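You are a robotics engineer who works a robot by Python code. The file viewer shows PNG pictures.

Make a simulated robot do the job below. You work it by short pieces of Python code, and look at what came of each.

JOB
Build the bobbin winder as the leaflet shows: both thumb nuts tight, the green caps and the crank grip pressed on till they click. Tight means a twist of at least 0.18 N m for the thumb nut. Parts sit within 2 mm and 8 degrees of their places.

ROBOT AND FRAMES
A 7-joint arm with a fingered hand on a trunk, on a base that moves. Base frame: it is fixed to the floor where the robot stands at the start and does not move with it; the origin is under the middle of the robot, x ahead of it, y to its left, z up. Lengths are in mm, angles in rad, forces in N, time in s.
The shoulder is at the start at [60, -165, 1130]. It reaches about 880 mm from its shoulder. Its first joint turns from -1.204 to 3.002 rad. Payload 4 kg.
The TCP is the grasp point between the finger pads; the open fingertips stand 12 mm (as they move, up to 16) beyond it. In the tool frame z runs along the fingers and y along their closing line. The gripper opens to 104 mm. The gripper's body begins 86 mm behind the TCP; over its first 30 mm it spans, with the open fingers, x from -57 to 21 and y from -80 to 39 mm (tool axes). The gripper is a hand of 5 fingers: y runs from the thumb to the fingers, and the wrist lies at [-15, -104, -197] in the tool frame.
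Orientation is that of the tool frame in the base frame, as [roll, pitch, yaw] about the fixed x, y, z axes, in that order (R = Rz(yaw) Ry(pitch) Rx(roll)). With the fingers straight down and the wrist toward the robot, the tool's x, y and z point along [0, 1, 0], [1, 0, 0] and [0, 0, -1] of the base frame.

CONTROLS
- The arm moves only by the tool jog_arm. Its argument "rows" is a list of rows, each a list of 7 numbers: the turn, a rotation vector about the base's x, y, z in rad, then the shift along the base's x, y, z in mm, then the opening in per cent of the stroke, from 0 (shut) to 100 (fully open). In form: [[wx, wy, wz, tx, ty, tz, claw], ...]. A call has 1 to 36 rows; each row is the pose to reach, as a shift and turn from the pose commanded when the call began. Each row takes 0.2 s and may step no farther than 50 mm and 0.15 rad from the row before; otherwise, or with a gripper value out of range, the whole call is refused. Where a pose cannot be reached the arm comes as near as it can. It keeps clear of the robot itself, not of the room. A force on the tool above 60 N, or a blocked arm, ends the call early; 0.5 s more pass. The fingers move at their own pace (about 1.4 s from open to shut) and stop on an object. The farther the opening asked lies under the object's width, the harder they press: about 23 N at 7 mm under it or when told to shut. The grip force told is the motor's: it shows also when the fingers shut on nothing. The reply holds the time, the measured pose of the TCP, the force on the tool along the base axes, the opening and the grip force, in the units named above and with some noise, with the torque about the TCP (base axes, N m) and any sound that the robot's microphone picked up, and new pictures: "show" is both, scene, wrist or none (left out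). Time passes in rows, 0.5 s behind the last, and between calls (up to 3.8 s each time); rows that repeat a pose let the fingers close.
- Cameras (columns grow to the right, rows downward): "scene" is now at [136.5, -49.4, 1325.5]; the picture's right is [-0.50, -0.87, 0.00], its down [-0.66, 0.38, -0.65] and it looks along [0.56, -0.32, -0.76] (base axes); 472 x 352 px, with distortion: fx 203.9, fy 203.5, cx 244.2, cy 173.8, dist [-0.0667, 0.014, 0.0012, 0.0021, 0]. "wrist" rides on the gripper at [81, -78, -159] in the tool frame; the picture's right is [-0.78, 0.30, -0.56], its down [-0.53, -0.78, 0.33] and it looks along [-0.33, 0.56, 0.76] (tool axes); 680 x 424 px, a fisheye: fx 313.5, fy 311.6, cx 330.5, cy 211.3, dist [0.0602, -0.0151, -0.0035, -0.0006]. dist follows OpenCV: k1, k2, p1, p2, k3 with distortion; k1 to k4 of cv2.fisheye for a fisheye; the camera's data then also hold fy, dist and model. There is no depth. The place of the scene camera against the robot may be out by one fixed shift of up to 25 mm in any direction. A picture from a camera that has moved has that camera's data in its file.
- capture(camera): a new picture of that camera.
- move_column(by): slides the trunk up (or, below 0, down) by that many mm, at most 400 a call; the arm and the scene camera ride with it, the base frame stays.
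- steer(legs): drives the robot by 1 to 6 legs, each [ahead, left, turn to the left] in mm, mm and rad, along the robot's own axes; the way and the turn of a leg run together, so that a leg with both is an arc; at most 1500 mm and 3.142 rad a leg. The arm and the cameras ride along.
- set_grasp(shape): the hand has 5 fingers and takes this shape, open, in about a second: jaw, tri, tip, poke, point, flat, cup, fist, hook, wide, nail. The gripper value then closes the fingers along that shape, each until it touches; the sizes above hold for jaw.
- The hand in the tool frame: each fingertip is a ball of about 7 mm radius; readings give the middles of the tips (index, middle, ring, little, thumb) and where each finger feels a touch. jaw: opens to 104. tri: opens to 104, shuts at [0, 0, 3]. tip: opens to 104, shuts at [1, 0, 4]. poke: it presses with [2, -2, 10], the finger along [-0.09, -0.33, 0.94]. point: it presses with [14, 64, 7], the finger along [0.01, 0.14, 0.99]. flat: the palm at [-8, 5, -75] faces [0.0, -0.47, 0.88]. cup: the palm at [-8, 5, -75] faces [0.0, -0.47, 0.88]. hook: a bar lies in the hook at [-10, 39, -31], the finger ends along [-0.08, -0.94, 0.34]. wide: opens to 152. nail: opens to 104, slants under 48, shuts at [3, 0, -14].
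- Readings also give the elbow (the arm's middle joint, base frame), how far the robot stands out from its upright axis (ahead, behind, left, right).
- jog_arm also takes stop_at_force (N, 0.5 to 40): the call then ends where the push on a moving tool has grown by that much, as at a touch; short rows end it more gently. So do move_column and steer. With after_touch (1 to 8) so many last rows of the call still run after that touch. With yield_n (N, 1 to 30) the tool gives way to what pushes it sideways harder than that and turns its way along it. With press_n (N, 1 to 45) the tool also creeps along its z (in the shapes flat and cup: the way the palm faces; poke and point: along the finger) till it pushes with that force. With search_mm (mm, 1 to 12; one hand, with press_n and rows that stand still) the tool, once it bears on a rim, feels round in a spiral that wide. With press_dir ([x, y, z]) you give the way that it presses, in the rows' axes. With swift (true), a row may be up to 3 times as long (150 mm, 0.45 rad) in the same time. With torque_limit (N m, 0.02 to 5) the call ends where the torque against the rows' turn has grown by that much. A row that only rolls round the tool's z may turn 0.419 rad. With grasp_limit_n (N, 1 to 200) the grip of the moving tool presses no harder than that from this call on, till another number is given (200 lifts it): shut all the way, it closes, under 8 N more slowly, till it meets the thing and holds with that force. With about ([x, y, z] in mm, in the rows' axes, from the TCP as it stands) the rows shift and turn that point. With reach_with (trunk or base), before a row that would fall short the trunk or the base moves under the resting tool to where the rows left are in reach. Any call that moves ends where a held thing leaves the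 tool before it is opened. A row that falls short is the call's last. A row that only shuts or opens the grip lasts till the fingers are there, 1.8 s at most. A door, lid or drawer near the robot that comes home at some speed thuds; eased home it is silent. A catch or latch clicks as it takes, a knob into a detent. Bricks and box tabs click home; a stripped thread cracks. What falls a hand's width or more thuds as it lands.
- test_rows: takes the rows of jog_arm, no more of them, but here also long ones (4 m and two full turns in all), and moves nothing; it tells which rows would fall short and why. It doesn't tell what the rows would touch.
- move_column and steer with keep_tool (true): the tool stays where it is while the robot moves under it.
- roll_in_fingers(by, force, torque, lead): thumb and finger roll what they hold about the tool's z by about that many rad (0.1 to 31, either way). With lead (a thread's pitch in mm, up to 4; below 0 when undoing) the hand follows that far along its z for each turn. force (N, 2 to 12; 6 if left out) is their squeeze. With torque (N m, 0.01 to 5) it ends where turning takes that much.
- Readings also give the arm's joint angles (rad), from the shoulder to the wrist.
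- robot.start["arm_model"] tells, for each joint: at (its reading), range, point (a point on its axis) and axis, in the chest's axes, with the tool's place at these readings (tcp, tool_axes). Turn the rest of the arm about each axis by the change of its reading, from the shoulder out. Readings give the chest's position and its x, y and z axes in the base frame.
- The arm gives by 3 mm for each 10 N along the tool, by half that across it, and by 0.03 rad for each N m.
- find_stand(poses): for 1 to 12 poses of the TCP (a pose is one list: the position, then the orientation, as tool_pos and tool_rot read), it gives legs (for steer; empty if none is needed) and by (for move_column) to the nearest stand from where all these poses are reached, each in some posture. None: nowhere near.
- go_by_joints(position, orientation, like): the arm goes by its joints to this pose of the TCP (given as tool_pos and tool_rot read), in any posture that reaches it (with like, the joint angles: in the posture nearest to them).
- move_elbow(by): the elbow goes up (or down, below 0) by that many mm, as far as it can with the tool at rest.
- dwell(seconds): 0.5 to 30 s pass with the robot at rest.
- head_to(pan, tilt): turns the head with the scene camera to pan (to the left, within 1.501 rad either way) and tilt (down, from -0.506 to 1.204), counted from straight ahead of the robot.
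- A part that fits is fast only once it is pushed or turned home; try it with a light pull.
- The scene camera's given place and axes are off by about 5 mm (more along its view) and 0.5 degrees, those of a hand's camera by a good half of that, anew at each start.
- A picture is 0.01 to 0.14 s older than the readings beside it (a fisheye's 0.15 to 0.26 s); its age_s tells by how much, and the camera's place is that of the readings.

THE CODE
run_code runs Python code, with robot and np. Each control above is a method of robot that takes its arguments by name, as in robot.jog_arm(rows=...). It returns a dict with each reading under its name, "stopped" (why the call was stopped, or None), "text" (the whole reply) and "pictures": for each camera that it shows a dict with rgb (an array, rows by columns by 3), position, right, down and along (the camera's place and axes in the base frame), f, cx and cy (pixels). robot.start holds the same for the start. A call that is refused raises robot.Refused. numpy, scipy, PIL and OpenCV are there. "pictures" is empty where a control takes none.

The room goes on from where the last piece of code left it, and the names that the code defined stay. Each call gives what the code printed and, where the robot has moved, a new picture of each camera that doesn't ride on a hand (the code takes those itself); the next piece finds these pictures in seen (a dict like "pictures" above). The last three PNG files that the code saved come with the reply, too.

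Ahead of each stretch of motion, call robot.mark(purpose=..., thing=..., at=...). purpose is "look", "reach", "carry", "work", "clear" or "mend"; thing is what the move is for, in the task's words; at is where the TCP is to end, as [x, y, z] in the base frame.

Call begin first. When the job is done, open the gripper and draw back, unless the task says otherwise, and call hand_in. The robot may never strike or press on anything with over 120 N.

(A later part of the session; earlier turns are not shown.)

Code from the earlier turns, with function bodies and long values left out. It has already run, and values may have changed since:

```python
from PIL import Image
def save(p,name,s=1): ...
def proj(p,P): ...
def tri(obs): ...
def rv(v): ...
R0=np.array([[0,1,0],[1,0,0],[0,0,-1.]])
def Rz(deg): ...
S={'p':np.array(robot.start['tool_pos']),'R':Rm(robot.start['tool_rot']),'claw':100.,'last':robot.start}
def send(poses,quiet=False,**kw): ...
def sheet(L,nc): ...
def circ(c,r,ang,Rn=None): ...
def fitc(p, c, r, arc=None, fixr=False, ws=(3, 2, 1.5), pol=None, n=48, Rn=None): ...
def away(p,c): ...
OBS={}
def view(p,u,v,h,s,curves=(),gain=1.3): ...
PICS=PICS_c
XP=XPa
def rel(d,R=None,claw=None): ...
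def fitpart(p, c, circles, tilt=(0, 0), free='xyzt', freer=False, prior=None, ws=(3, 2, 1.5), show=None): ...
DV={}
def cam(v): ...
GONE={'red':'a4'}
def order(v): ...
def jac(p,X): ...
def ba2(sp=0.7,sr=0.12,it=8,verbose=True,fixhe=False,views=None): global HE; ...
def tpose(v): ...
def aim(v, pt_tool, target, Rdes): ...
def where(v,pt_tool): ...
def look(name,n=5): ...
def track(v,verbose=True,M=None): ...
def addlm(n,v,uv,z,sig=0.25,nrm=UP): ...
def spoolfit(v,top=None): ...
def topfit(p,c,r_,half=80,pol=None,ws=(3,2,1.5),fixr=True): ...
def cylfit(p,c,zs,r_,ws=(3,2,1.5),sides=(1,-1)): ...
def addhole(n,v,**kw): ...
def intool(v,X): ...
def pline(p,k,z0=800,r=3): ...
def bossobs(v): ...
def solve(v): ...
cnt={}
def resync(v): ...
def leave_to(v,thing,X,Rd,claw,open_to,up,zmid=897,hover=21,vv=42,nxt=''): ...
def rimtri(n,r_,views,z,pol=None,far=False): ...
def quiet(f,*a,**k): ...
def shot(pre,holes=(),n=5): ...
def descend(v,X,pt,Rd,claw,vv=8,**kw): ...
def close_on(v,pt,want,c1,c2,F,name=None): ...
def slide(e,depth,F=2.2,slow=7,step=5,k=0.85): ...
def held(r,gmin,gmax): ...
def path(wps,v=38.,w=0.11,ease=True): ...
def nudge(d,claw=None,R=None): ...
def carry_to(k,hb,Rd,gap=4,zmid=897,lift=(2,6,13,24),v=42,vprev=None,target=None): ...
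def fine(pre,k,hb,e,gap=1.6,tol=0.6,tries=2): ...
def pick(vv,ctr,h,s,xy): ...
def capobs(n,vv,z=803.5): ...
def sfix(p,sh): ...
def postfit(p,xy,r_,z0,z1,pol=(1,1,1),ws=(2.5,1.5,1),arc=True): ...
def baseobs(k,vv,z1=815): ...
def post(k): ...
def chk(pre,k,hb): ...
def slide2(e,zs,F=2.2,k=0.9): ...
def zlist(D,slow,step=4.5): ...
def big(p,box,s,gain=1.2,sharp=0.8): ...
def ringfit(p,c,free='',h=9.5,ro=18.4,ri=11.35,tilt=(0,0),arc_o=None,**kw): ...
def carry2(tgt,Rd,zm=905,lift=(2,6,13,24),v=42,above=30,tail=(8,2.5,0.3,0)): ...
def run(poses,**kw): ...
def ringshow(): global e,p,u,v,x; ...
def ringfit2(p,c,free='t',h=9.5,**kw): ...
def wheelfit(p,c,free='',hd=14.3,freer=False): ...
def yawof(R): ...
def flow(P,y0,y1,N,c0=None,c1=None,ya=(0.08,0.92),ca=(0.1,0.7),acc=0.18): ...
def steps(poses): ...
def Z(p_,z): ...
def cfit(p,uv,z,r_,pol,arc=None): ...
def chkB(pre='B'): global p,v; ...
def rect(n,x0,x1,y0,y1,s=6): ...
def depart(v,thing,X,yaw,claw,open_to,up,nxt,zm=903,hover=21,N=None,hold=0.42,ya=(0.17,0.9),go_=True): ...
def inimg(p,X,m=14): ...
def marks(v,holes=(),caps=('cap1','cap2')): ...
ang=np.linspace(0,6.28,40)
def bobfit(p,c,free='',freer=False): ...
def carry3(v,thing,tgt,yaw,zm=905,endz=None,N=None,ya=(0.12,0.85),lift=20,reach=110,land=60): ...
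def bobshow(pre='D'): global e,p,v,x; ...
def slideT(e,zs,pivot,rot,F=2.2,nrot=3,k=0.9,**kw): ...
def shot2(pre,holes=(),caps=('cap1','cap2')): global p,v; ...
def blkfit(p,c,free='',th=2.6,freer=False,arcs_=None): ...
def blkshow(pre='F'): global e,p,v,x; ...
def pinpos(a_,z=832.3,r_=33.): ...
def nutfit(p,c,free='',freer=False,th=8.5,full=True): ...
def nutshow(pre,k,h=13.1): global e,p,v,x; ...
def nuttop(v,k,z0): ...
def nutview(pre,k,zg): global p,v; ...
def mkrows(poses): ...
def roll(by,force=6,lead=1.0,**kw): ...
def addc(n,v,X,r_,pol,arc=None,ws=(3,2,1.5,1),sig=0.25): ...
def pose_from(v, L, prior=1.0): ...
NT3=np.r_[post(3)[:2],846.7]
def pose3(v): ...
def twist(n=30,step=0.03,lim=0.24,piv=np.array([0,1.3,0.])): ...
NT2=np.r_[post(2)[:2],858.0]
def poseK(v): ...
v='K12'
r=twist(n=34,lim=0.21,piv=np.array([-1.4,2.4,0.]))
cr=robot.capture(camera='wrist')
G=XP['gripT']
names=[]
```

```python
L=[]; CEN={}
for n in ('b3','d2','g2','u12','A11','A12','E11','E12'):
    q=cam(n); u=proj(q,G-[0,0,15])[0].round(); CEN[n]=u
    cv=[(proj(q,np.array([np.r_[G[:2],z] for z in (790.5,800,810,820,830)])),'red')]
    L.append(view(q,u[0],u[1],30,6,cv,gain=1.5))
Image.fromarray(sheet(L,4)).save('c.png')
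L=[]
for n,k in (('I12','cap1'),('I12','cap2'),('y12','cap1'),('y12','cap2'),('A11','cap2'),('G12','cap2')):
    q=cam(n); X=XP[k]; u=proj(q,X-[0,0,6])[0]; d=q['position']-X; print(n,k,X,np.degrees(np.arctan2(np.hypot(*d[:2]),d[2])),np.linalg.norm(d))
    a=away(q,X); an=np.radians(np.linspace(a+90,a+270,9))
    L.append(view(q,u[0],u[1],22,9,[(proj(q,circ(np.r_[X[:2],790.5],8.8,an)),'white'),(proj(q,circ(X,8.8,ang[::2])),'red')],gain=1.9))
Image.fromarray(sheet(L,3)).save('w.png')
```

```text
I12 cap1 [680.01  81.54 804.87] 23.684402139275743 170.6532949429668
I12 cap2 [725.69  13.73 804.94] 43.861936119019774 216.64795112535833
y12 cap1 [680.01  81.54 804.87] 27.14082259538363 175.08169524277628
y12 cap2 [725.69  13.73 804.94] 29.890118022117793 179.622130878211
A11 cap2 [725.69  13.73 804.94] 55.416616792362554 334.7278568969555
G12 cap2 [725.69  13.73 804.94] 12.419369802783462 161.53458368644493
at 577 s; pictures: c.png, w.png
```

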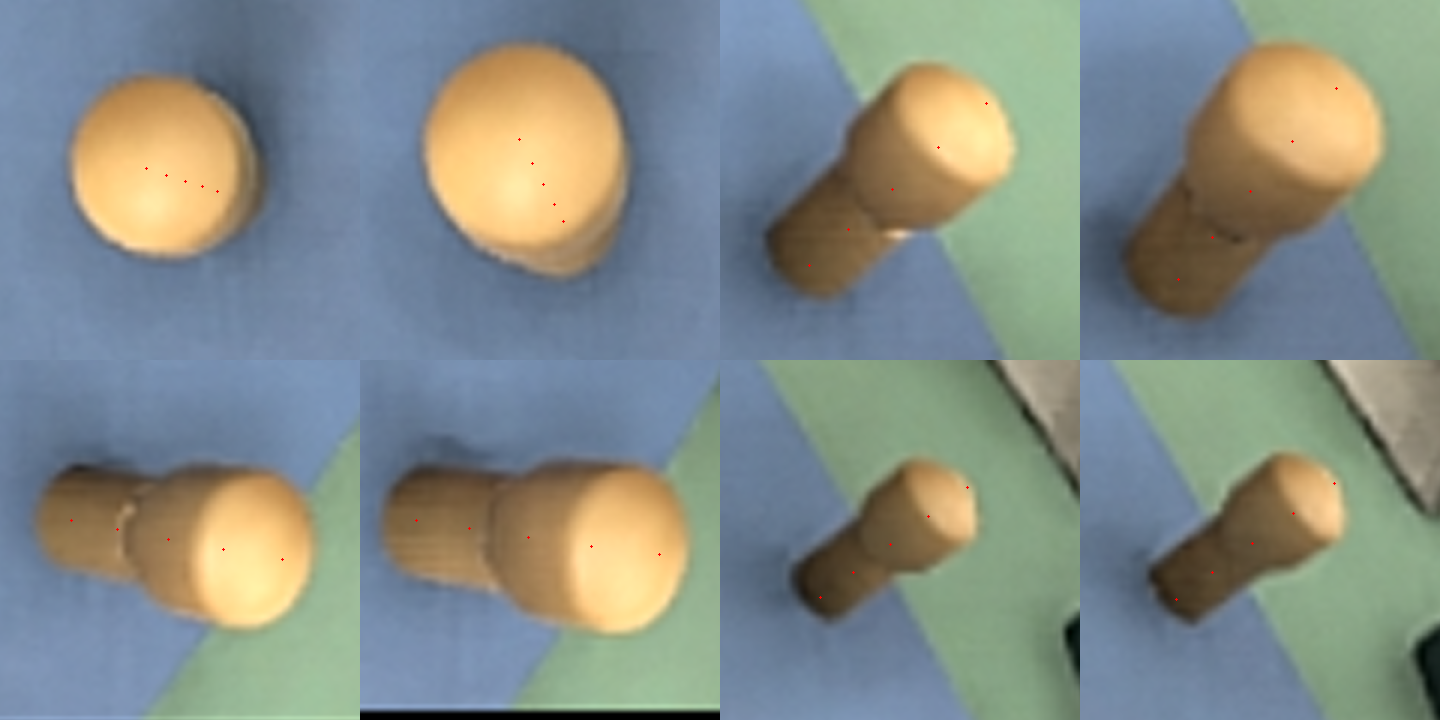

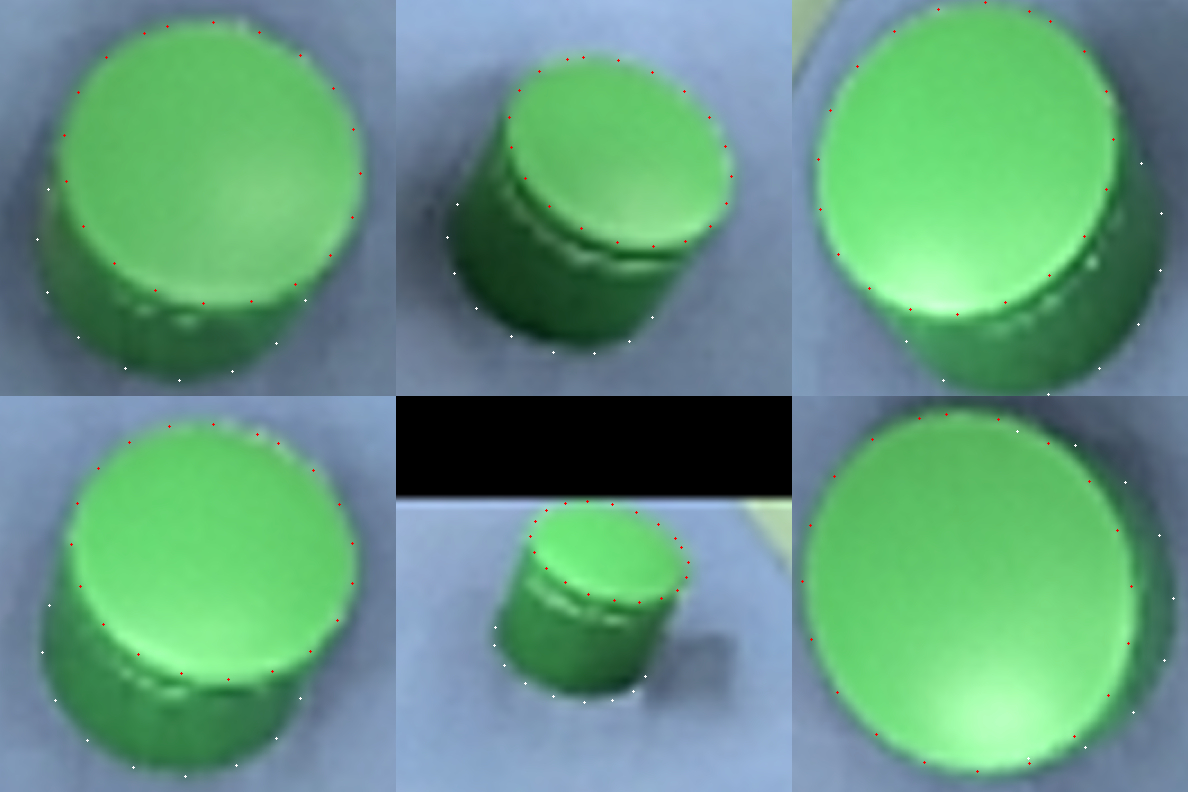

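```python
WP=(-1,-0.2,1)
def gripfit(p,c,free='',freer=False,H=33.0,rk=9.0,rs=7.0,far=(-70,70),near=(110,250),ws=(2.5,1.5,1),tilt=(0,0)):
    a=away(p,c)
    C=[(0,rk,[(a+120,a+240)],(-1,-1,-1)),(0,rk,[(a+far[0],a+far[1])],WP),(-H,rs,[(a+near[0],a+near[1])],(0,0,1))]
    return fitpart(p,c,C,free=free,freer=freer,ws=ws,tilt=tilt)
ob=[];ob2=[];L=[]
for n in ('b3','d2','g2','u12','u11','A11','A12'):
    q=cam(n); c0=np.r_[G[:2],823.5]; a=away(q,c0)
    if n in ('b3','d2'):
        c,rr,e=fitc(q,c0,9,ws=(3,2,1),pol=(-1,-1,-1)); ob.append((q,proj(q,c)[0])); print(n,c,rr,e); continue
    x_,e_,cv=fitpart(q,c0,[(0,9,[(a+120,a+240)],(-1,-1,-1)),(0,9,[(a+55,a+90),(a-90,a-55)],WP)],free='',freer=True,ws=(2.5,1.5,1)); ob.append((q,proj(q,x_[:3])[0]))
    c,rr,e=fitc(q,np.r_[G[:2],790.5],7,arc=[(a+180,85)],ws=(2.5,1.5,1),pol=(0,0,1)); print(n,x_,round(e_,2),c,round(rr,2),round(e,2))
    u=proj(q,G-[0,0,15])[0].round(); L.append(view(q,u[0],u[1],30,7,cv+[(proj(q,circ(c,rr,ang)),'cyan')],gain=1.5))
print(tri(ob)); Image.fromarray(sheet(L,3)).save('c.png')
```

```text
b3 [ 598.2  -321.66  823.5 ] 9.039940084082662 0.1976426257372697
d2 [ 598.51 -321.93  823.5 ] 9.276870274849335 0.1389312966538806
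g2 [ 598.56 -323.36  823.5     0.      0.      9.29    8.99] 0.12 [ 598.56 -322.28  790.5 ] 6.73 0.07
u12 [ 598.76 -322.97  823.5     0.      0.      9.13    9.18] 0.11 [ 598.71 -322.47  790.5 ] 6.87 0.11
u11 [ 598.69 -322.8   823.5     0.      0.      9.22    9.21] 0.1 [ 598.73 -322.4   790.5 ] 6.86 0.07
A11 [ 598.5  -323.05  823.5     0.      0.      9.27    9.25] 0.12 [ 598.53 -322.74  790.5 ] 7.0 0.09
A12 [ 598.31 -323.64  823.5     0.      0.      9.15    9.17] 0.18 [ 598.12 -322.71  790.5 ] 6.66 0.09
(array([ 598.05, -321.93,  824.71]), array([0.09, 0.15, 0.2 , 0.2 , 0.22, 0.1 , 0.57]))
at 577 s; pictures: c.png
```

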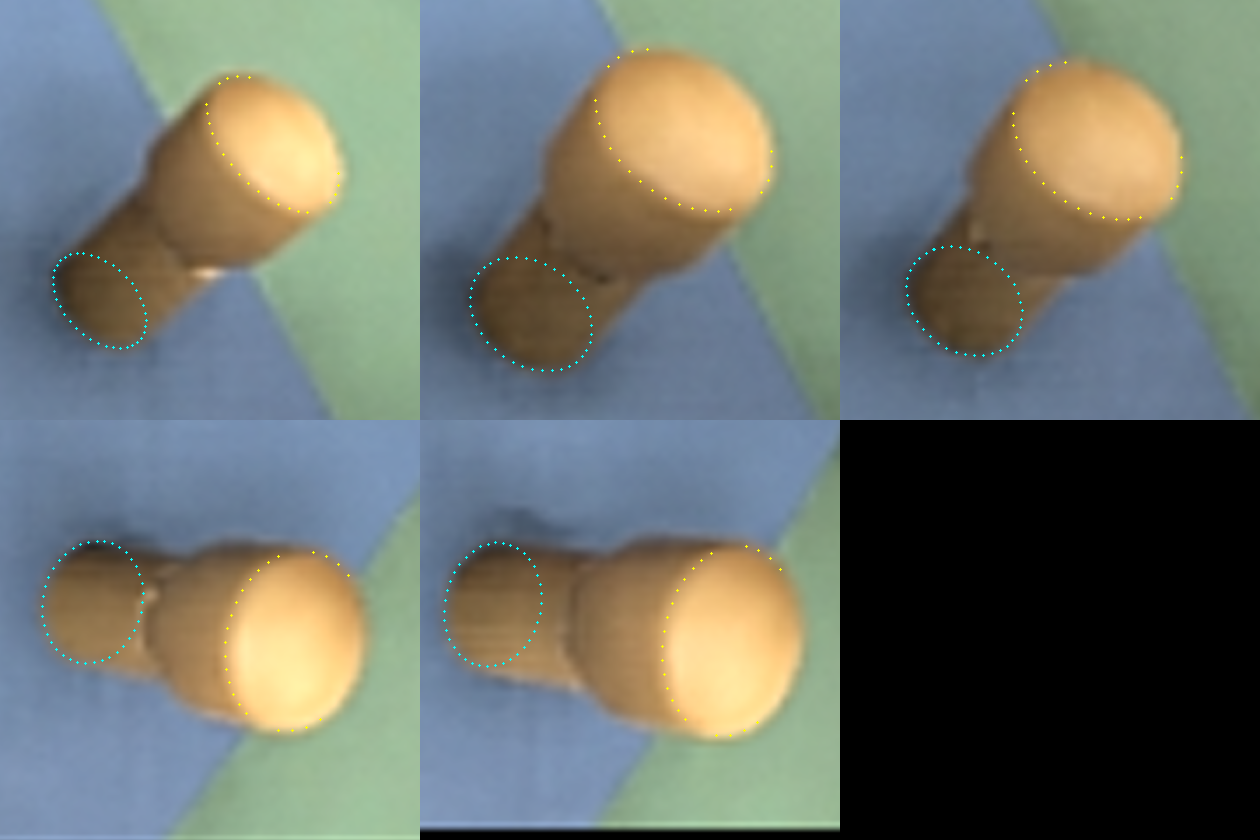

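```python
GR=np.array([598.3,-322.1,824.6]); R120=Rz(-120)@R0
robot.mark(purpose='clear',thing='brass thumb nut on the tension post',at=[468.0,-468.0,885.0])
r=send([rel([0,0,0],claw=35.)])
v='K13'; cnt['K']=13; look(v); p=poseK(v); print(intool(v,NT2),tpose(v)[0])
u=proj(p,NT2)[0]; Image.fromarray(view(p,u[0]-40,u[1]-10,110,4,[(proj(p,circ(NT2,12.2,ang)),'blue'),(proj(p,circ(NT3,12.2,ang)),'blue')],gain=1.4)).save('s.png')
resync(v); P0=S['p'].copy(); tgt=GR+[0,0,23]; dn=(tgt-P0)*[1,1,0]; dn/=np.linalg.norm(dn)
poses=flow([P0,P0+[0,0,15],P0+[0,0,27]+dn*2,Z(P0+dn*22,893),Z(P0+dn*60,898),Z(P0+dn*110,894),Z(tgt-dn*22,tgt[2]+16),tgt],yawof(S['R'])-360,-120,17,c1=32.,ya=(0.16,0.95),acc=0.28); poses.append(poses[-1]); print(steps(poses))
t=robot.test_rows(rows=mkrows(poses+[(GR-[0,0,5],R120,30)]))['text'].split('\n')[0]; print(t)
if t.startswith('every'):
    robot.mark(purpose='reach',thing='wooden crank grip',at=[598.3,-322.1,820.4])
    r=run(poses)
    shot2('M',(),()); x,e_,cv=gripfit(p,GR,H=34.0,rk=9.1,rs=6.9,far=(55,90)); print(x,e_,intool(v,x[:3]))
    u=proj(p,GR-[0,0,12])[0]; Image.fromarray(view(p,u[0],u[1],50,9,cv,gain=1.4)).save('c.png'); save(PICS[v],'w.png',2)
```

```text
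t=578.7 pos=[ 468.2 -469.3  854.9] cmd-err=[ 1.3  1.  -0.7] rotErr=[ 0.03  0.05 -0.4 ] F=[-0.2, 0.5, 0.1] T=[0.02, -0.01, 0.0] gap=34.6 gf=0.1 stop=None | mean force: [0.27, -0.53, -0.22] | joints allow a turn about the tool's z of: [2.269, -3.665]
[-0.98 -0.44  0.  ] 0.46
[-1.76  0.27  0.  ] 0.16
[-1.97 -0.17  0.  ] 0.2
[ 1.42  0.04 -0.14  0.   -0.    0.  ] [ 0.3 -0.9 -0.6  0.1  0.3  0.8]
[-0.56  2.89 -3.11] [ 469.75 -469.06  854.9 ]
(np.float64(19.80832712960344), np.float64(0.13121494728656727))
every row is in reach
t=582.6 pos=[ 596.4 -323.4  848.6] cmd-err=[-1.9 -1.3  1. ] rotErr=[ 0.03 -0.02  0.26] F=[0.2, 0.8, 0.2] T=[-0.03, 0.02, 0.02] gap=32.1 gf=0.1 stop=None | joints allow a turn about the tool's z of: [1.047, -2.269]
[('standb', [1.5, -2.0]), ('plfl', [-2.3, 2.4])] [ 594.97 -324.1   850.  ] [-0.81 -0.53  1.11]
[ 595.89 -323.51  824.6     0.      0.      9.1     9.1     6.9 ] 0.15832425398657524 [ 0.55 -1.04 25.39]
at 583 s; pictures: scene, s.png, c.png, w.png
```

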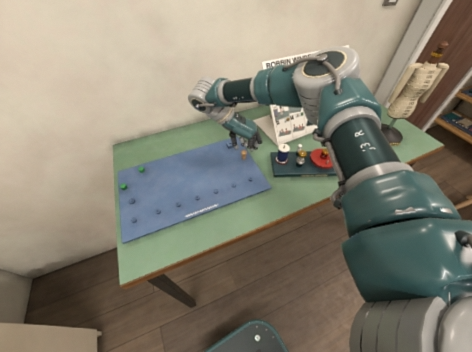

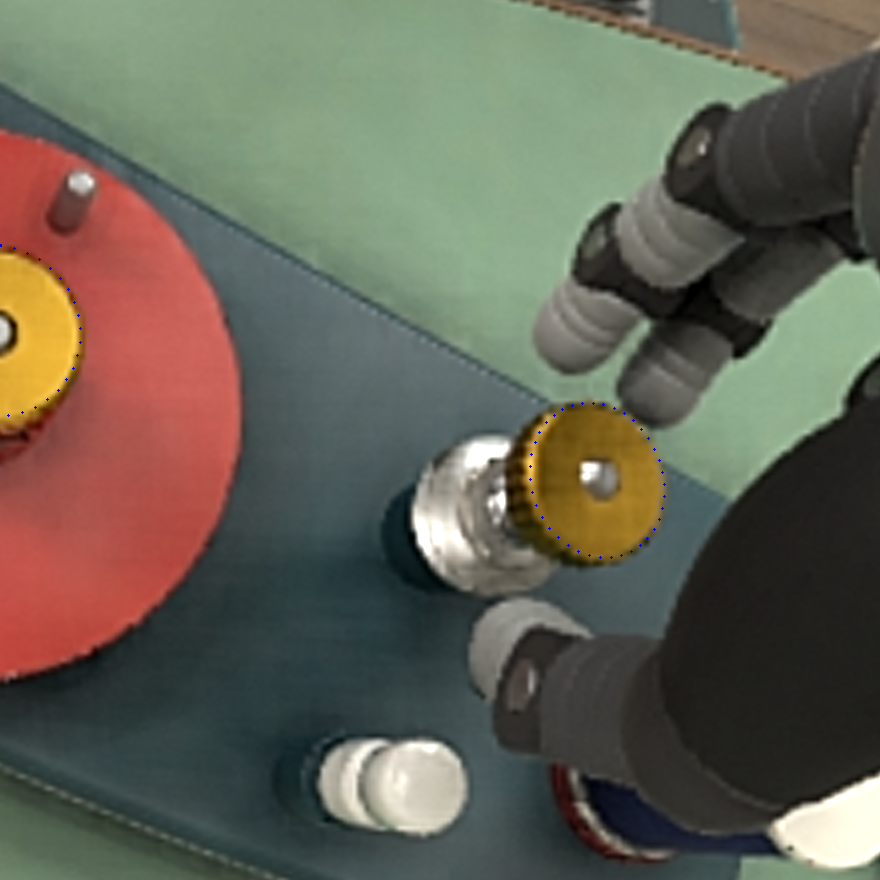

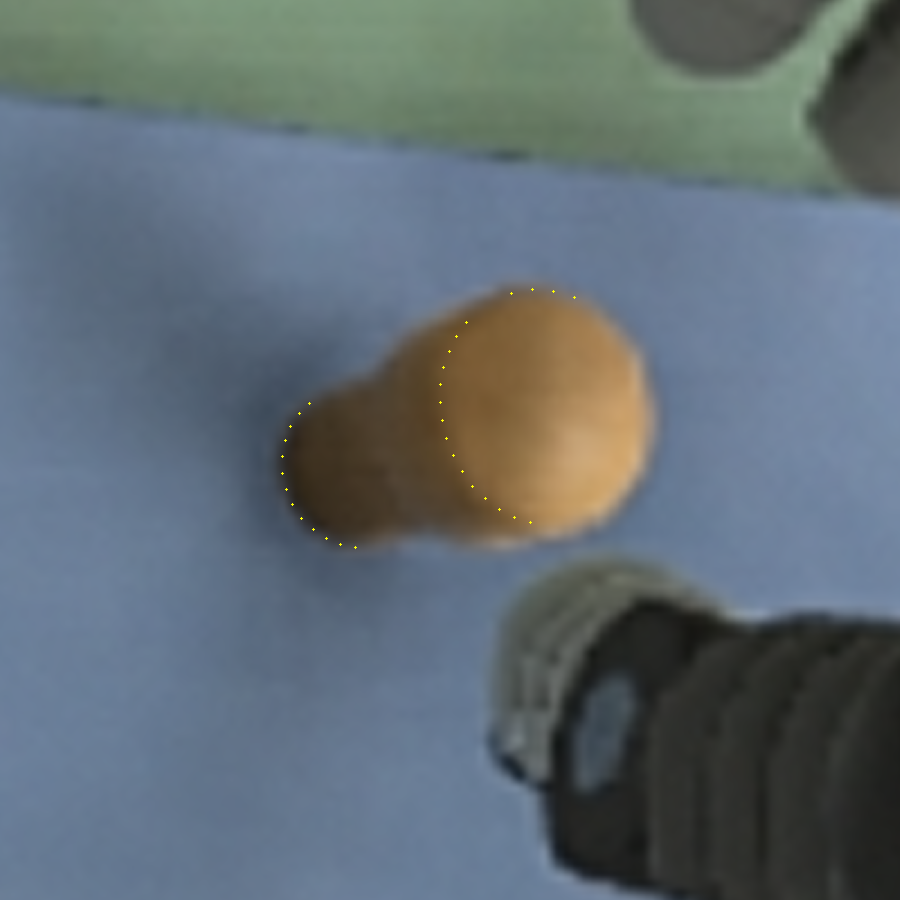

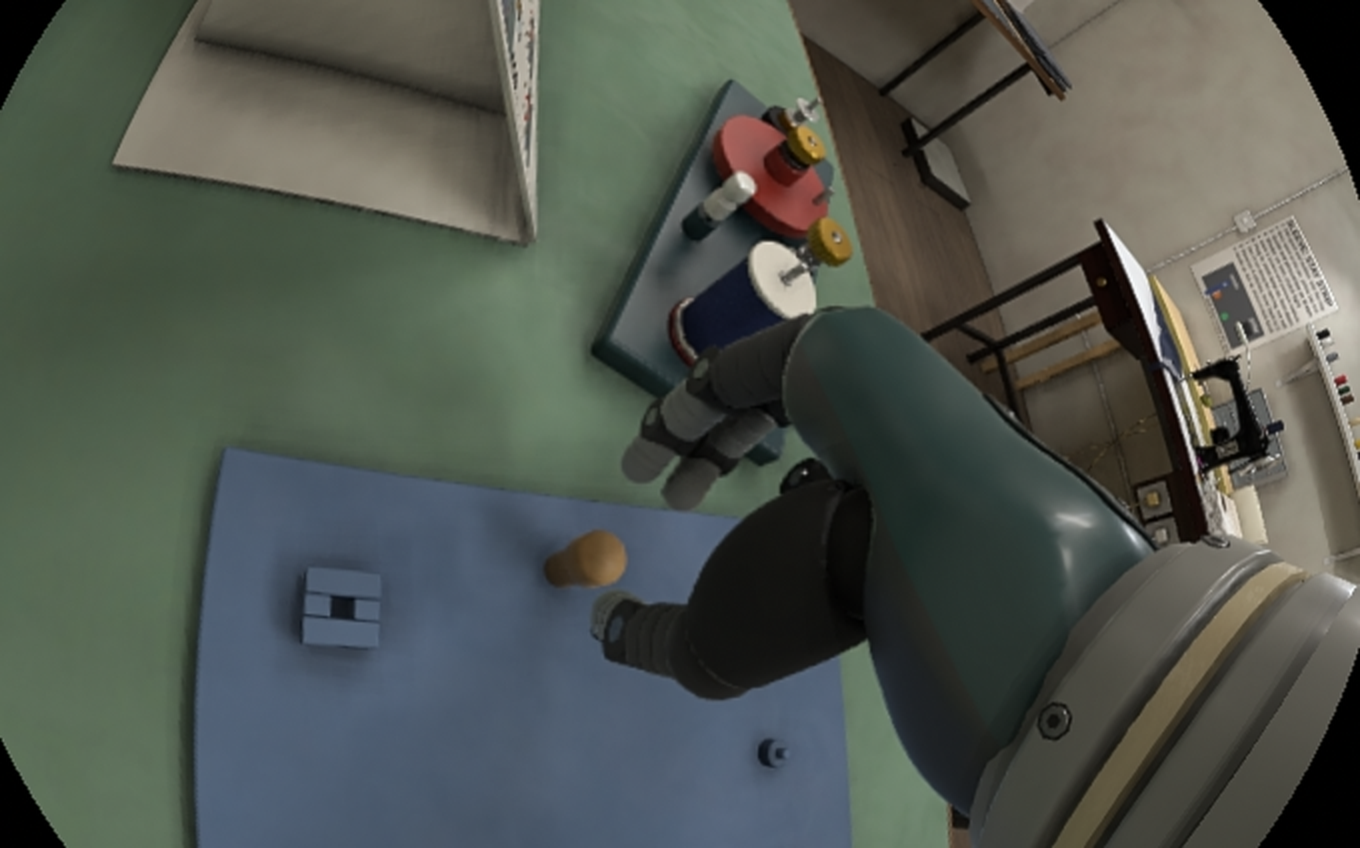

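```python
def poseM(v,extra=(),prior=1.5,gr=True):
    for n in ('standb','plfl','sock'): OBS[n].pop(v,None)
    DV[v]=np.zeros(6); p=cam(v)
    L=[([508.9,-496.6,846.5],6.2,(-1,-1,-1),[(away(p,post(2)),90)]),(NT3,12.2,(-1,-1,1),[(away(p,post(3)),70)]),(NT2,12.2,(-1,-1,1),[(away(p,post(2)),70)]),([*post(1)[:2],860.5],18.3,(-1,-1,-1),[(away(p,post(1))+180,70)])]
    if gr: L.append((np.r_[GR[:2],790.6],6.9,(0,0,1),[(away(p,GR)+180,70)]))
    return pose_from(v,L+list(extra),prior=prior)
p=poseM(v); x,e_,cv=gripfit(p,GR,H=34.0,rk=9.1,rs=6.9,far=(-90,-55)); print(x,e_,intool(v,x[:3]),tpose(v)[0])
```

```text
[1.6  0.49 0.  ] 0.08
[-1.4  -3.44  0.  ] 0.14
[-1.56 -1.77  0.  ] 0.16
[3.01 0.35 0.  ] 0.36
[ 0.13 -0.16  0.  ] 0.1
[-1.29 -0.54  1.64  0.   -0.01 -0.  ] [ 0.3 -0.5 -0.5  0.6 -1.1  0.2  1.5 -0.1 -0.4 -0. ]
[ 597.76 -322.06  824.6     0.      0.      9.1     9.1     6.9 ] 0.1503344779794635 [ 0.97 -1.44 24.74] [ 596.02 -322.88  849.32]
at 583 s; pictures: none, as the robot has not moved
```

```python
t_,R_=tpose(v); d=R_@(intool(v,x[:3])-np.array([0.0,2.0,-4.4])); print(d)
r=send([rel(d*np.array([a_,a_,b_]),claw=cl) for a_,b_,cl in ((.6,.12,32.),(1,.38,31.),(1,.68,29.),(1,.9,27.),(1,.985,27.),(1,1,27.))],stop_at_force=4)
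cnt['M']+=1; v='M%d'%cnt['M']; look(v); p=poseM(v)
x,e_,cv=gripfit(p,GR,H=34.0,rk=9.1,rs=6.9,far=(-70,-20)); print(x,e_,intool(v,x[:3]),tpose(v)[0],r['fingertips'])
u=proj(p,GR-[0,0,12])[0]; Image.fromarray(view(p,u[0],u[1],50,9,cv,gain=1.4)).save('c.png')
```

```text
[  2.77   2.57 -29.11]
t=584.6 pos=[ 597.9 -319.3  820.6] cmd-err=[-3.17  0.23  2.11] rotErr=[-0.03 -0.12  0.03] F=[0.0, 0.1, -0.2] T=[-0.01, 0.0, 0.01] gap=26.0 gf=0.0 stop=None | joints allow a turn about the tool's z of: [0.873, -2.269]
[-1.31  0.66  0.  ] 0.06
[-5.3  -4.02  0.  ] 0.11
[-4.93 -1.71  0.  ] 0.14
[-0.48  2.04  0.  ] 0.1
[-1.86  0.4   0.  ] 0.1
[ 1.04 -1.59  1.71  0.01 -0.01 -0.  ] [ 0.5 -0.3 -0.2  0.8 -0.9  0.5  0.6 -1.1 -0.2  0.3]
[ 598.04 -322.31  824.6     0.      0.      9.1     9.1     6.9 ] 0.16178332833738712 [-0.55  2.74 -3.59] [ 599.92 -320.2   821.03] [[9.1, 22.1, 4.1], [-9.1, 21.0, 4.3], [-24.4, -6.6, -54.5], [-35.9, -9.0, -62.4], [0.2, -20.9, 3.2]]
at 585 s; pictures: scene, c.png
```

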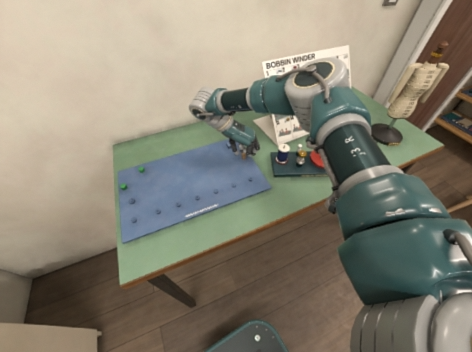

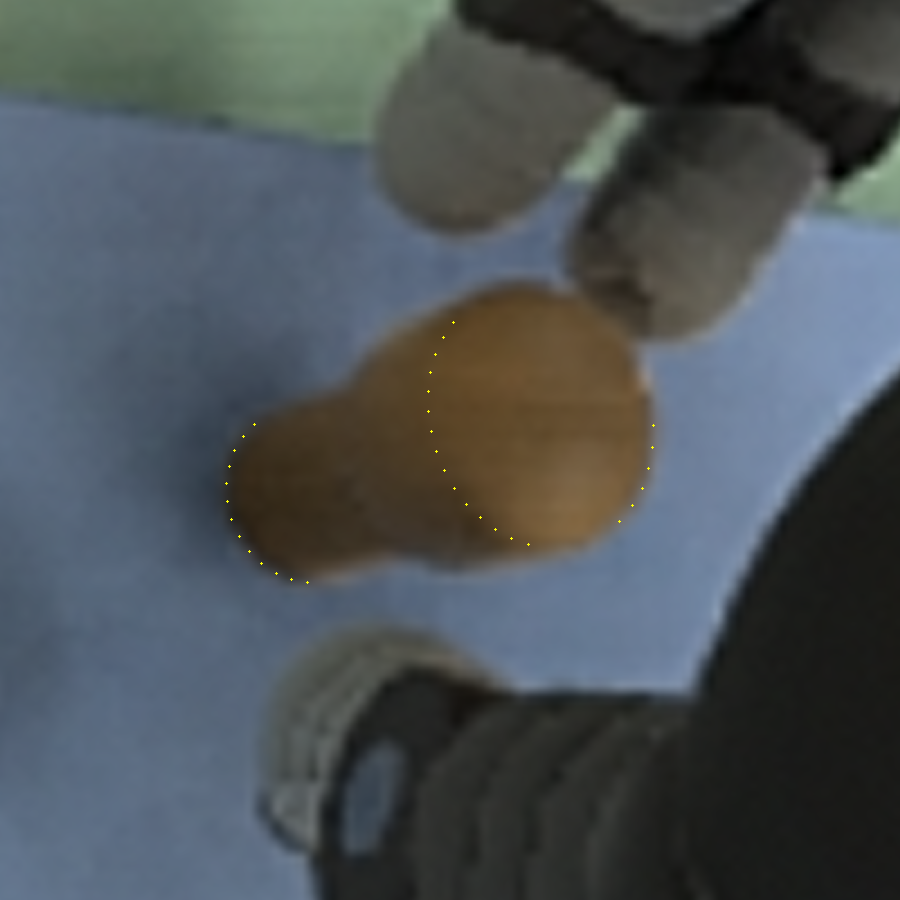

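```python
r=close_on(v,intool(v,x[:3]),np.array([0.0,2.5,-4.3]),23,4,12); print(r.get('touch'))
GONE['gripT']='M13'; cnt['M']+=1; v='M%d'%cnt['M']; look(v); p=poseM(v)
x,e_,cv=gripfit(p,GR,H=34.0,rk=9.1,rs=6.9,far=(-70,-25),near=(105,215),free='t'); print(x,np.degrees(x[3:5]),e_,intool(v,x[:3]),tpose(v)[0])
xb=x[:3]+rv([x[3],x[4],0])@[0,0,-34.]; print(xb,intool(v,xb))
u=proj(p,GR-[0,0,12])[0]; Image.fromarray(view(p,u[0],u[1],50,9,cv,gain=1.6)).save('c.png')
```

```text
t=586.4 pos=[ 597.1 -319.6  818.7] cmd-err=[-3.38 -0.14  0.92] rotErr=[-0.03 -0.12  0.03] F=[-0.1, 0.4, 0.5] T=[-0.01, 0.01, -0.01] gap=15.9 gf=12.3 stop=None | mean force: [0.11, -0.12, 0.24] | touch: [[6.5, 10.0, 4.3], [-6.2, 10.3, 2.4], -, -, [1.4, -5.5, 2.3]] | joints allow a turn about the tool's z of: [0.873, -2.269]
[[9.0, 14.4, 3.1], [-8.9, 13.8, 3.1], [-23.7, -6.4, -59.1], [-35.5, -7.9, -65.8], [1.3, -11.7, 1.1]]
[[6.5, 10.0, 4.3], [-6.2, 10.3, 2.4], None, None, [1.4, -5.5, 2.3]]
[-1.05  0.38  0.  ] 0.06
[-4.7  -3.85  0.  ] 0.1
[-4.11 -2.16  0.  ] 0.14
[0.15 0.85 0.  ] 0.1
[-3.32 -0.32  0.  ] 0.1
[ 2.1  -0.25  2.14  0.   -0.01 -0.01] [ 0.4 -0.3 -0.6  0.5 -0.7  0.4  1.2 -0.5 -0.5  0.1]
[ 596.92 -324.13  824.6     0.07   -0.03    9.1     9.1     6.9 ] [ 3.74 -1.85] 0.17194616995094045 [-0.51  5.8  -4.68] [ 600.33 -319.38  819.96]
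[ 598.01 -321.92  790.69] [-0.97  3.55 29.24]
at 586 s; pictures: scene, c.png
```

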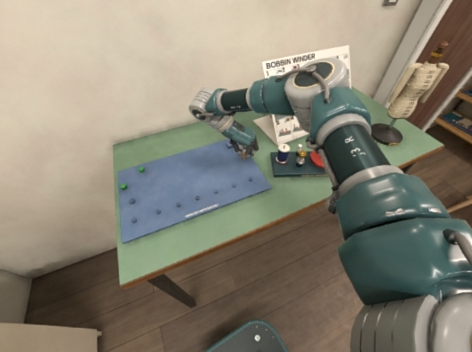

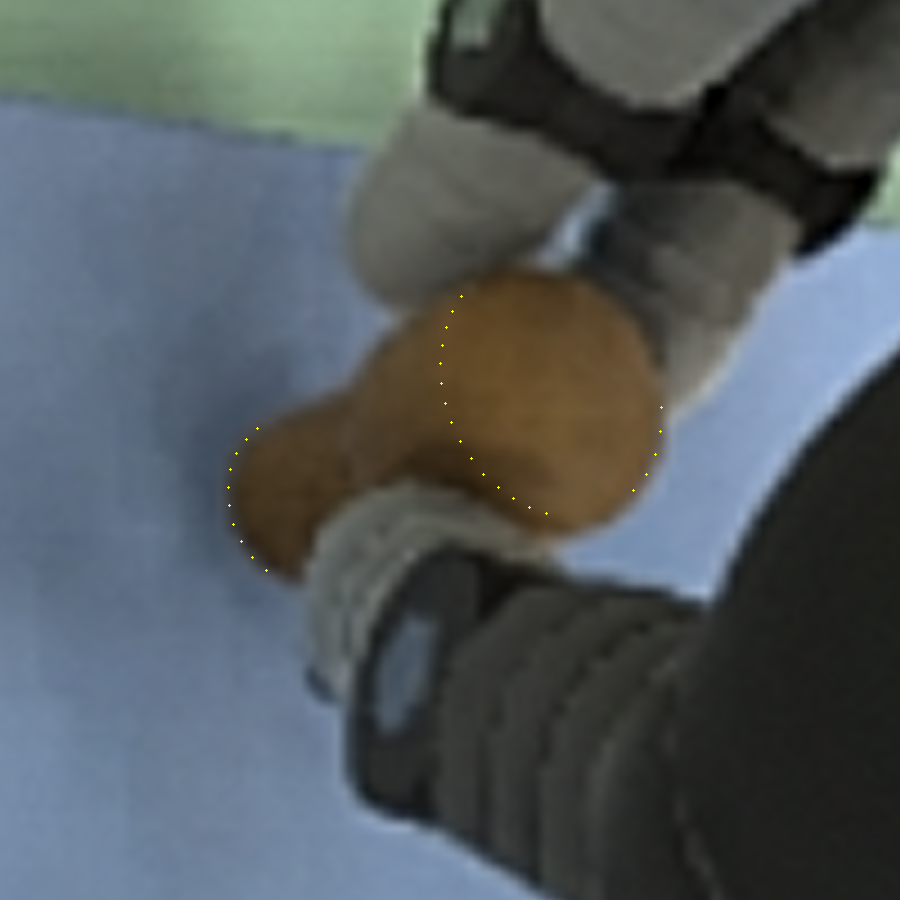

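```python
topT=intool(v,x[:3]); hb=intool(v,xb); a_=(hb-topT)/np.linalg.norm(hb-topT); wT=np.cross(a_,[0,0,1.]); print(np.degrees(wT))
PINP=pinpos(152.3,832.3,33.0); Rd=R120@rv(wT); tgt=PINP+[0,0,5.0]-Rd@hb
robot.mark(purpose='carry',thing='wooden crank grip',at=[float(tgt[0]),float(tgt[1]),847.0])
resync(v); S['p'][2]-=0.6; P0=S['p'].copy(); dn=(tgt-P0)*[1,1,0]; dn/=np.linalg.norm(dn)
poses=flow([P0,P0+[0,0,20],Z(P0+dn*25,880),Z(P0+dn*95,916),Z(tgt-dn*120,917),Z(tgt-dn*55,906),Z(tgt-dn*12,884),tgt+[0,0,6],tgt],yawof(S['R']),-120,19,acc=0.3)
poses=[(p_,R_@rv(wT*np.clip((i-2)/10,0,1)),c_) for i,(p_,R_,c_) in enumerate(poses)]; poses.append(poses[-1]); print(steps(poses))
r=run(poses); print(r['fingertips'])
cnt['N']=11; v='N11'; look(v); track(v,verbose=False); OBS['sock'].pop(v,None); quiet(ba2,verbose=False,it=2,fixhe=True); p=cam(v)
print([(n,np.round(OBS[n][v]-proj(p,XP[n])[0],1).tolist()) for n in OBS if v in OBS[n]],tpose(v)[0],DV.get(v))
save(PICS[v],'w.png',2)
ct=where(v,topT); cb=where(v,hb); print(cb-PINP,ct-PINP)
cvs=[(proj(p,circ(ct,9.1,ang)),'yellow'),(proj(p,circ(cb,6.9,ang)),'yellow'),(proj(p,circ(PINP,2.5,ang[::3])),'cyan'),(proj(p,circ(np.r_[PINP[:2],817.1],2.5,ang[::3])),'cyan'),(proj(p,circ(NT3,12.2,ang)),'blue')]
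u=proj(p,cb)[0]; Image.fromarray(np.hstack([view(p,u[0],u[1],50,7,[],gain=1.6),view(p,u[0],u[1],50,7,cvs,gain=1.6)])).save('c.png')
```

```text
[-3.8   0.77  0.  ]
(np.float64(27.882862564523123), np.float64(0.01054401309039918))
t=590.6 pos=[ 414.3 -533.9  866.3] cmd-err=[-2.13  0.28  0.05] rotErr=[-0.09  0.34  0.35] F=[0.0, -0.2, 0.2] T=[0.01, -0.02, 0.02] gap=14.9 gf=11.9 stop=None | touch: [[6.1, 9.9, 3.0], [-6.9, 10.0, 3.0], -, -, [0.1, -5.0, 2.8]] | joints allow a turn about the tool's z of: [4.014, -1.92]
[[8.6, 13.0, 2.9], [-10.0, 13.7, 3.0], [-25.8, -3.8, -65.6], [-36.6, -6.3, -70.1], [0.0, -11.2, 1.7]]
[('lf11', [-0.0, -0.1]), ('lf13', [-0.0, 0.1]), ('lf36', [0.0, -0.1]), ('lf51', [0.2, -0.2]), ('lf65', [-0.1, 0.2]), ('lf83', [-0.1, -0.3]), ('lf99', [0.1, 0.3]), ('dum1', [-0.1, 0.1])] [ 415.19 -534.39  865.71] [ 0.88 -0.02 -0.06 -0.   -0.    0.  ]
[-1.39 -0.3   4.49] [-1.17 -0.23 38.49]
at 591 s; pictures: scene, w.png, c.png
```

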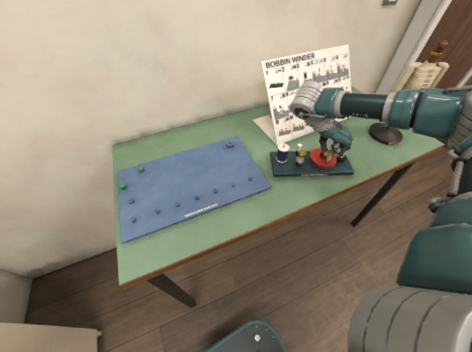

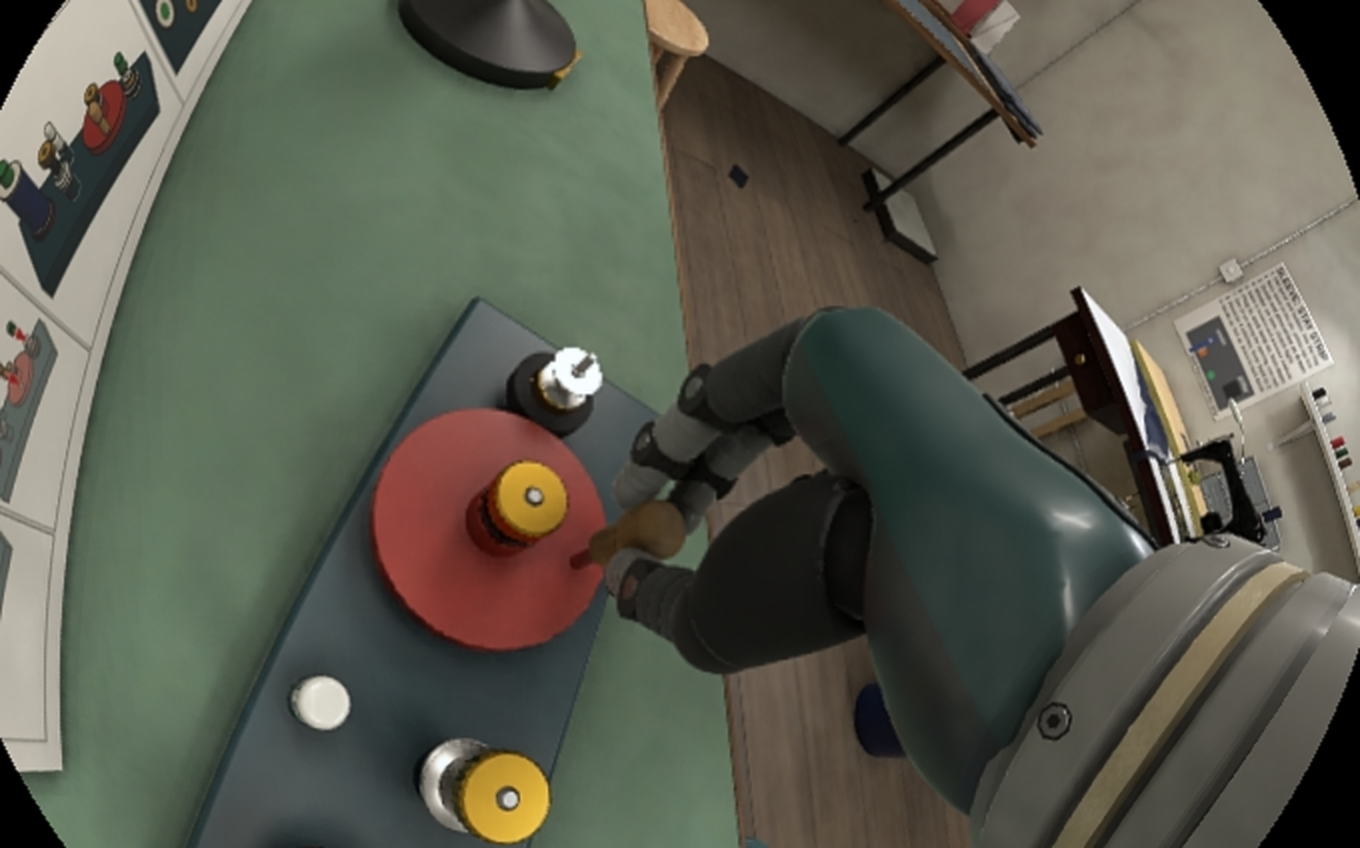

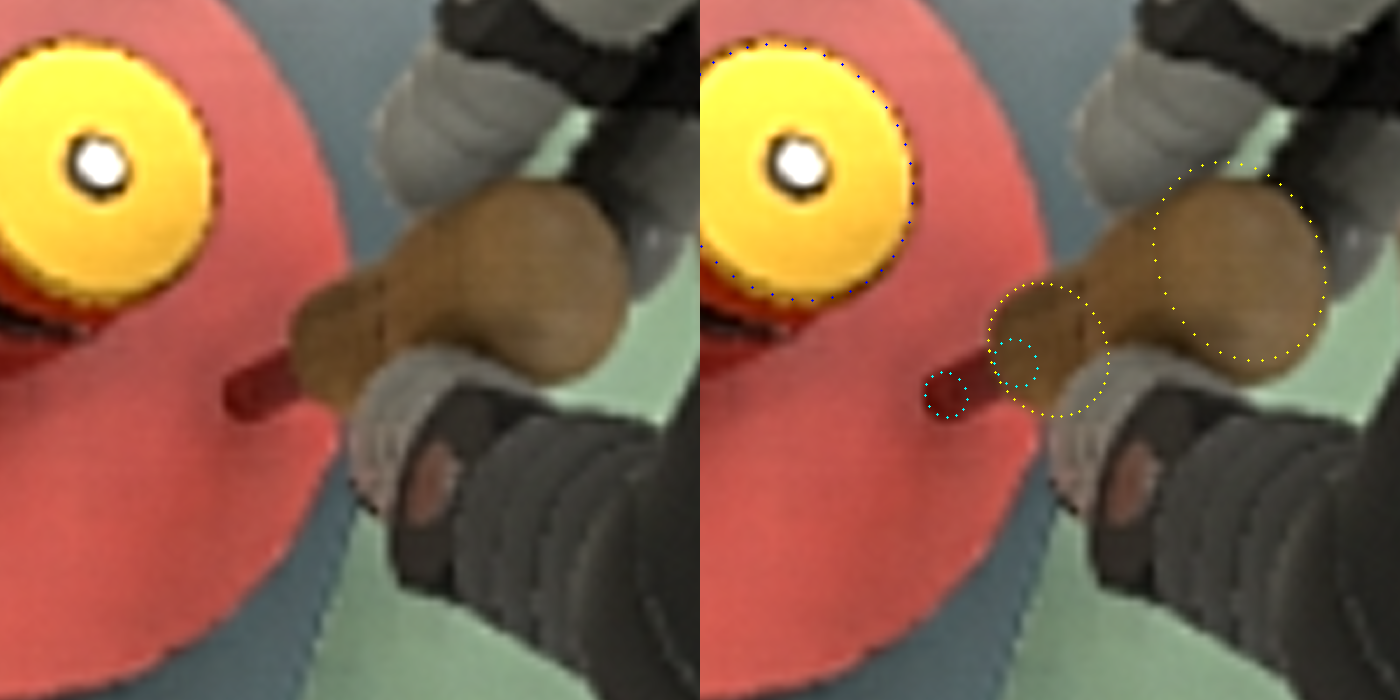

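```python
def gripfit2(p,ct,cb,bpol=(1,0,1),barcs=((95,155),(205,235)),tarcs=((-85,-15),(20,85))):
    a=away(p,ct)
    t_,r1,e1=fitc(p,ct,9.1,arc=[(a+(i+j)/2,(j-i)/2) for i,j in tarcs],fixr=True,ws=(4,2.5,1.5,1),pol=(-1,0.3,0.7))
    b_,r2,e2=fitc(p,cb,6.9,arc=[(a+(i+j)/2,(j-i)/2) for i,j in barcs],fixr=True,ws=(2.5,1.5,1),pol=bpol)
    return t_,b_,round(e1,2),round(e2,2)
for n in ('M12','M13'):
    q=cam(n); t_,b_,e1,e2=gripfit2(q,GR,GR-[0,0,34],bpol=(0,0,1),barcs=((100,215),)); print(n,t_-GR,b_-GR,e1,e2,intool(n,t_),intool(n,b_))
t_,b_,e1,e2=gripfit2(p,ct,cb); print(t_-PINP,b_-PINP,e1,e2,intool(v,t_),intool(v,b_))
xf,ef=postfit(p,PINP[:2],2.5,817.1,826,pol=(1,1,1)); print(xf-np.r_[PINP[:2],0],ef)
c,rr,e=fitc(p,NT3,12.2,fixr=True,arc=[(away(p,NT3),90)],ws=(2,1.5,1),pol=(0,-1,1)); print(c-NT3,e)
cvs=[(proj(p,circ(t_,9.1,ang)),'yellow'),(proj(p,circ(b_,6.9,ang)),'yellow'),(proj(p,circ(np.r_[xf[:2],817.1],xf[2],ang[::3])),'cyan')]
u=proj(p,cb)[0]; Image.fromarray(view(p,u[0]+10,u[1]-3,40,11,cvs,gain=1.6)).save('c.png')
```

```text
M12 [-0.38 -0.27  0.  ] [ -0.14  -0.13 -34.  ] 0.11 0.18 [-0.62  2.85 -3.59] [-0.66  2.9  30.41]
M13 [-1.28 -1.2   0.  ] [ -0.47   0.03 -34.  ] 0.07 0.09 [-0.85  5.03 -4.68] [-1.05  3.77 29.33]
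[-1.17  1.13 38.49] [-1.31 -0.22  4.49] 0.12 0.12 [-1.18  4.62 -4.77] [-0.94  3.43 29.23]
[0.24 0.17 2.8 ] 0.08367473196984927
[ 0.09 -0.15  0.  ] 0.06991562446117092
at 591 s; pictures: c.png
```

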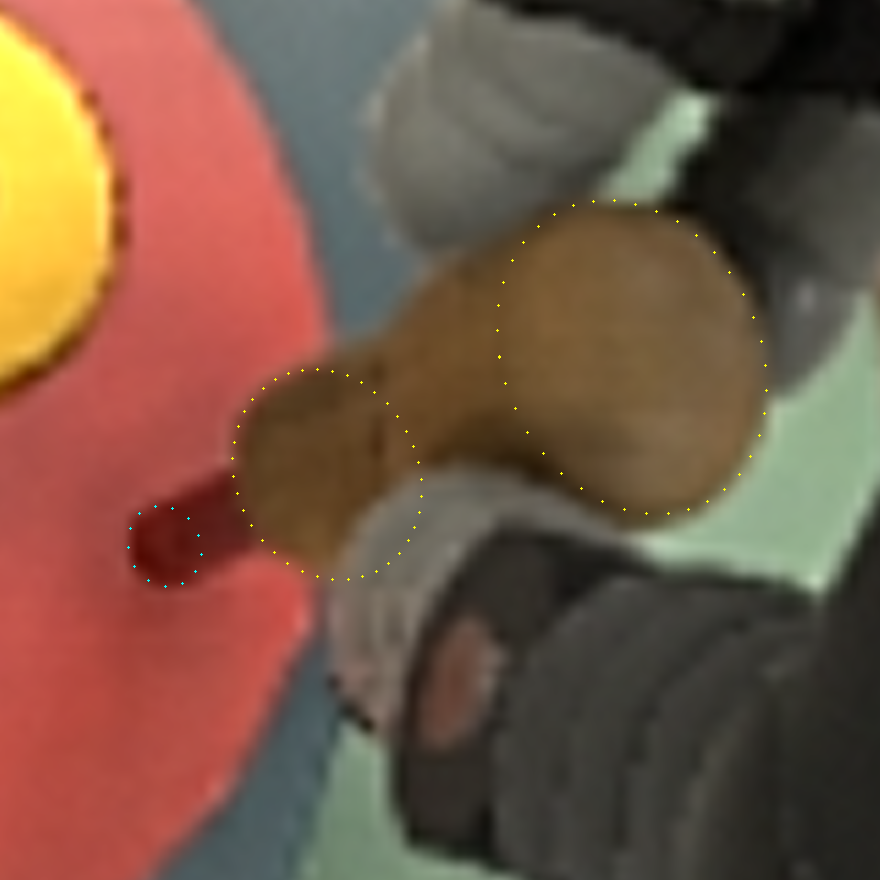

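```python
topT=intool(v,t_); hb=intool(v,b_); PINP[:2]=xf[:2]
zs=[-0.8,-2,-3.2,-4.2,-5.1,-6,-7,-8.2,-10,-12,-14,-16,-17.5,-19,-20.3]
r=slideT([-1.1,-0.3],zs,hb,np.array([2.2,-0.2,0]),F=2.5,k=0.95)
def gripshow():
    global v,p,t_,b_
    cnt['N']+=1; v='N%d'%cnt['N']; look(v); track(v,verbose=False); OBS['sock'].pop(v,None); quiet(ba2,verbose=False,it=2,fixhe=True); p=cam(v)
    ct=where(v,topT); cb=where(v,hb); t_,b_,e1,e2=gripfit2(p,ct,cb); print(v,'top',t_-PINP,'foot',b_-PINP,e1,e2,intool(v,t_),intool(v,b_),tpose(v)[0])
    c,rr,e=fitc(p,NT3,12.2,fixr=True,arc=[(away(p,NT3),90)],ws=(2,1.5,1),pol=(0,-1,1)); print('nut',c-NT3,e)
    cvs=[(proj(p,circ(t_,9.1,ang)),'yellow'),(proj(p,circ(b_,6.9,ang)),'yellow'),(proj(p,circ(np.r_[PINP[:2],817.1],2.8,ang[::3])),'cyan'),(proj(p,circ(np.r_[PINP[:2],817.1],6.9,ang)),'white')]
    u=proj(p,cb)[0]; Image.fromarray(np.hstack([view(p,u[0]+10,u[1]-3,40,9,[],gain=1.6),view(p,u[0]+10,u[1]-3,40,9,cvs,gain=1.6)])).save('c.png')
gripshow()
```

```text
t=593.9 pos=[ 414.8 -534.8  845.7] cmd-err=[-2.57  0.21 -0.41] rotErr=[0.   0.74 0.42] F=[-0.8, -0.7, 0.6] T=[0.0, -0.03, 0.01] gap=14.5 gf=11.6 stop=None | touch: [[6.1, 11.5, 2.8], [-6.3, 11.4, 3.2], -, -, [0.0, -6.1, 1.8]] | joints allow a turn about the tool's z of: [4.014, -1.92]
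[[8.8, 14.3, 3.6], [-8.5, 13.7, 2.9], [-25.8, -3.8, -65.6], [-36.6, -6.3, -70.1], [0.0, -11.0, 2.6]]
N12 top [-1.71  0.44 18.  ] foot [ -1.55   0.06 -16.03] 0.12 0.12 [-0.87  4.5  -4.78] [-0.05  3.51 29.22] [ 414.54 -534.65  845.35]
nut [-0.1  -0.31  0.  ] 0.04534288369427395
at 594 s; pictures: scene, c.png
```

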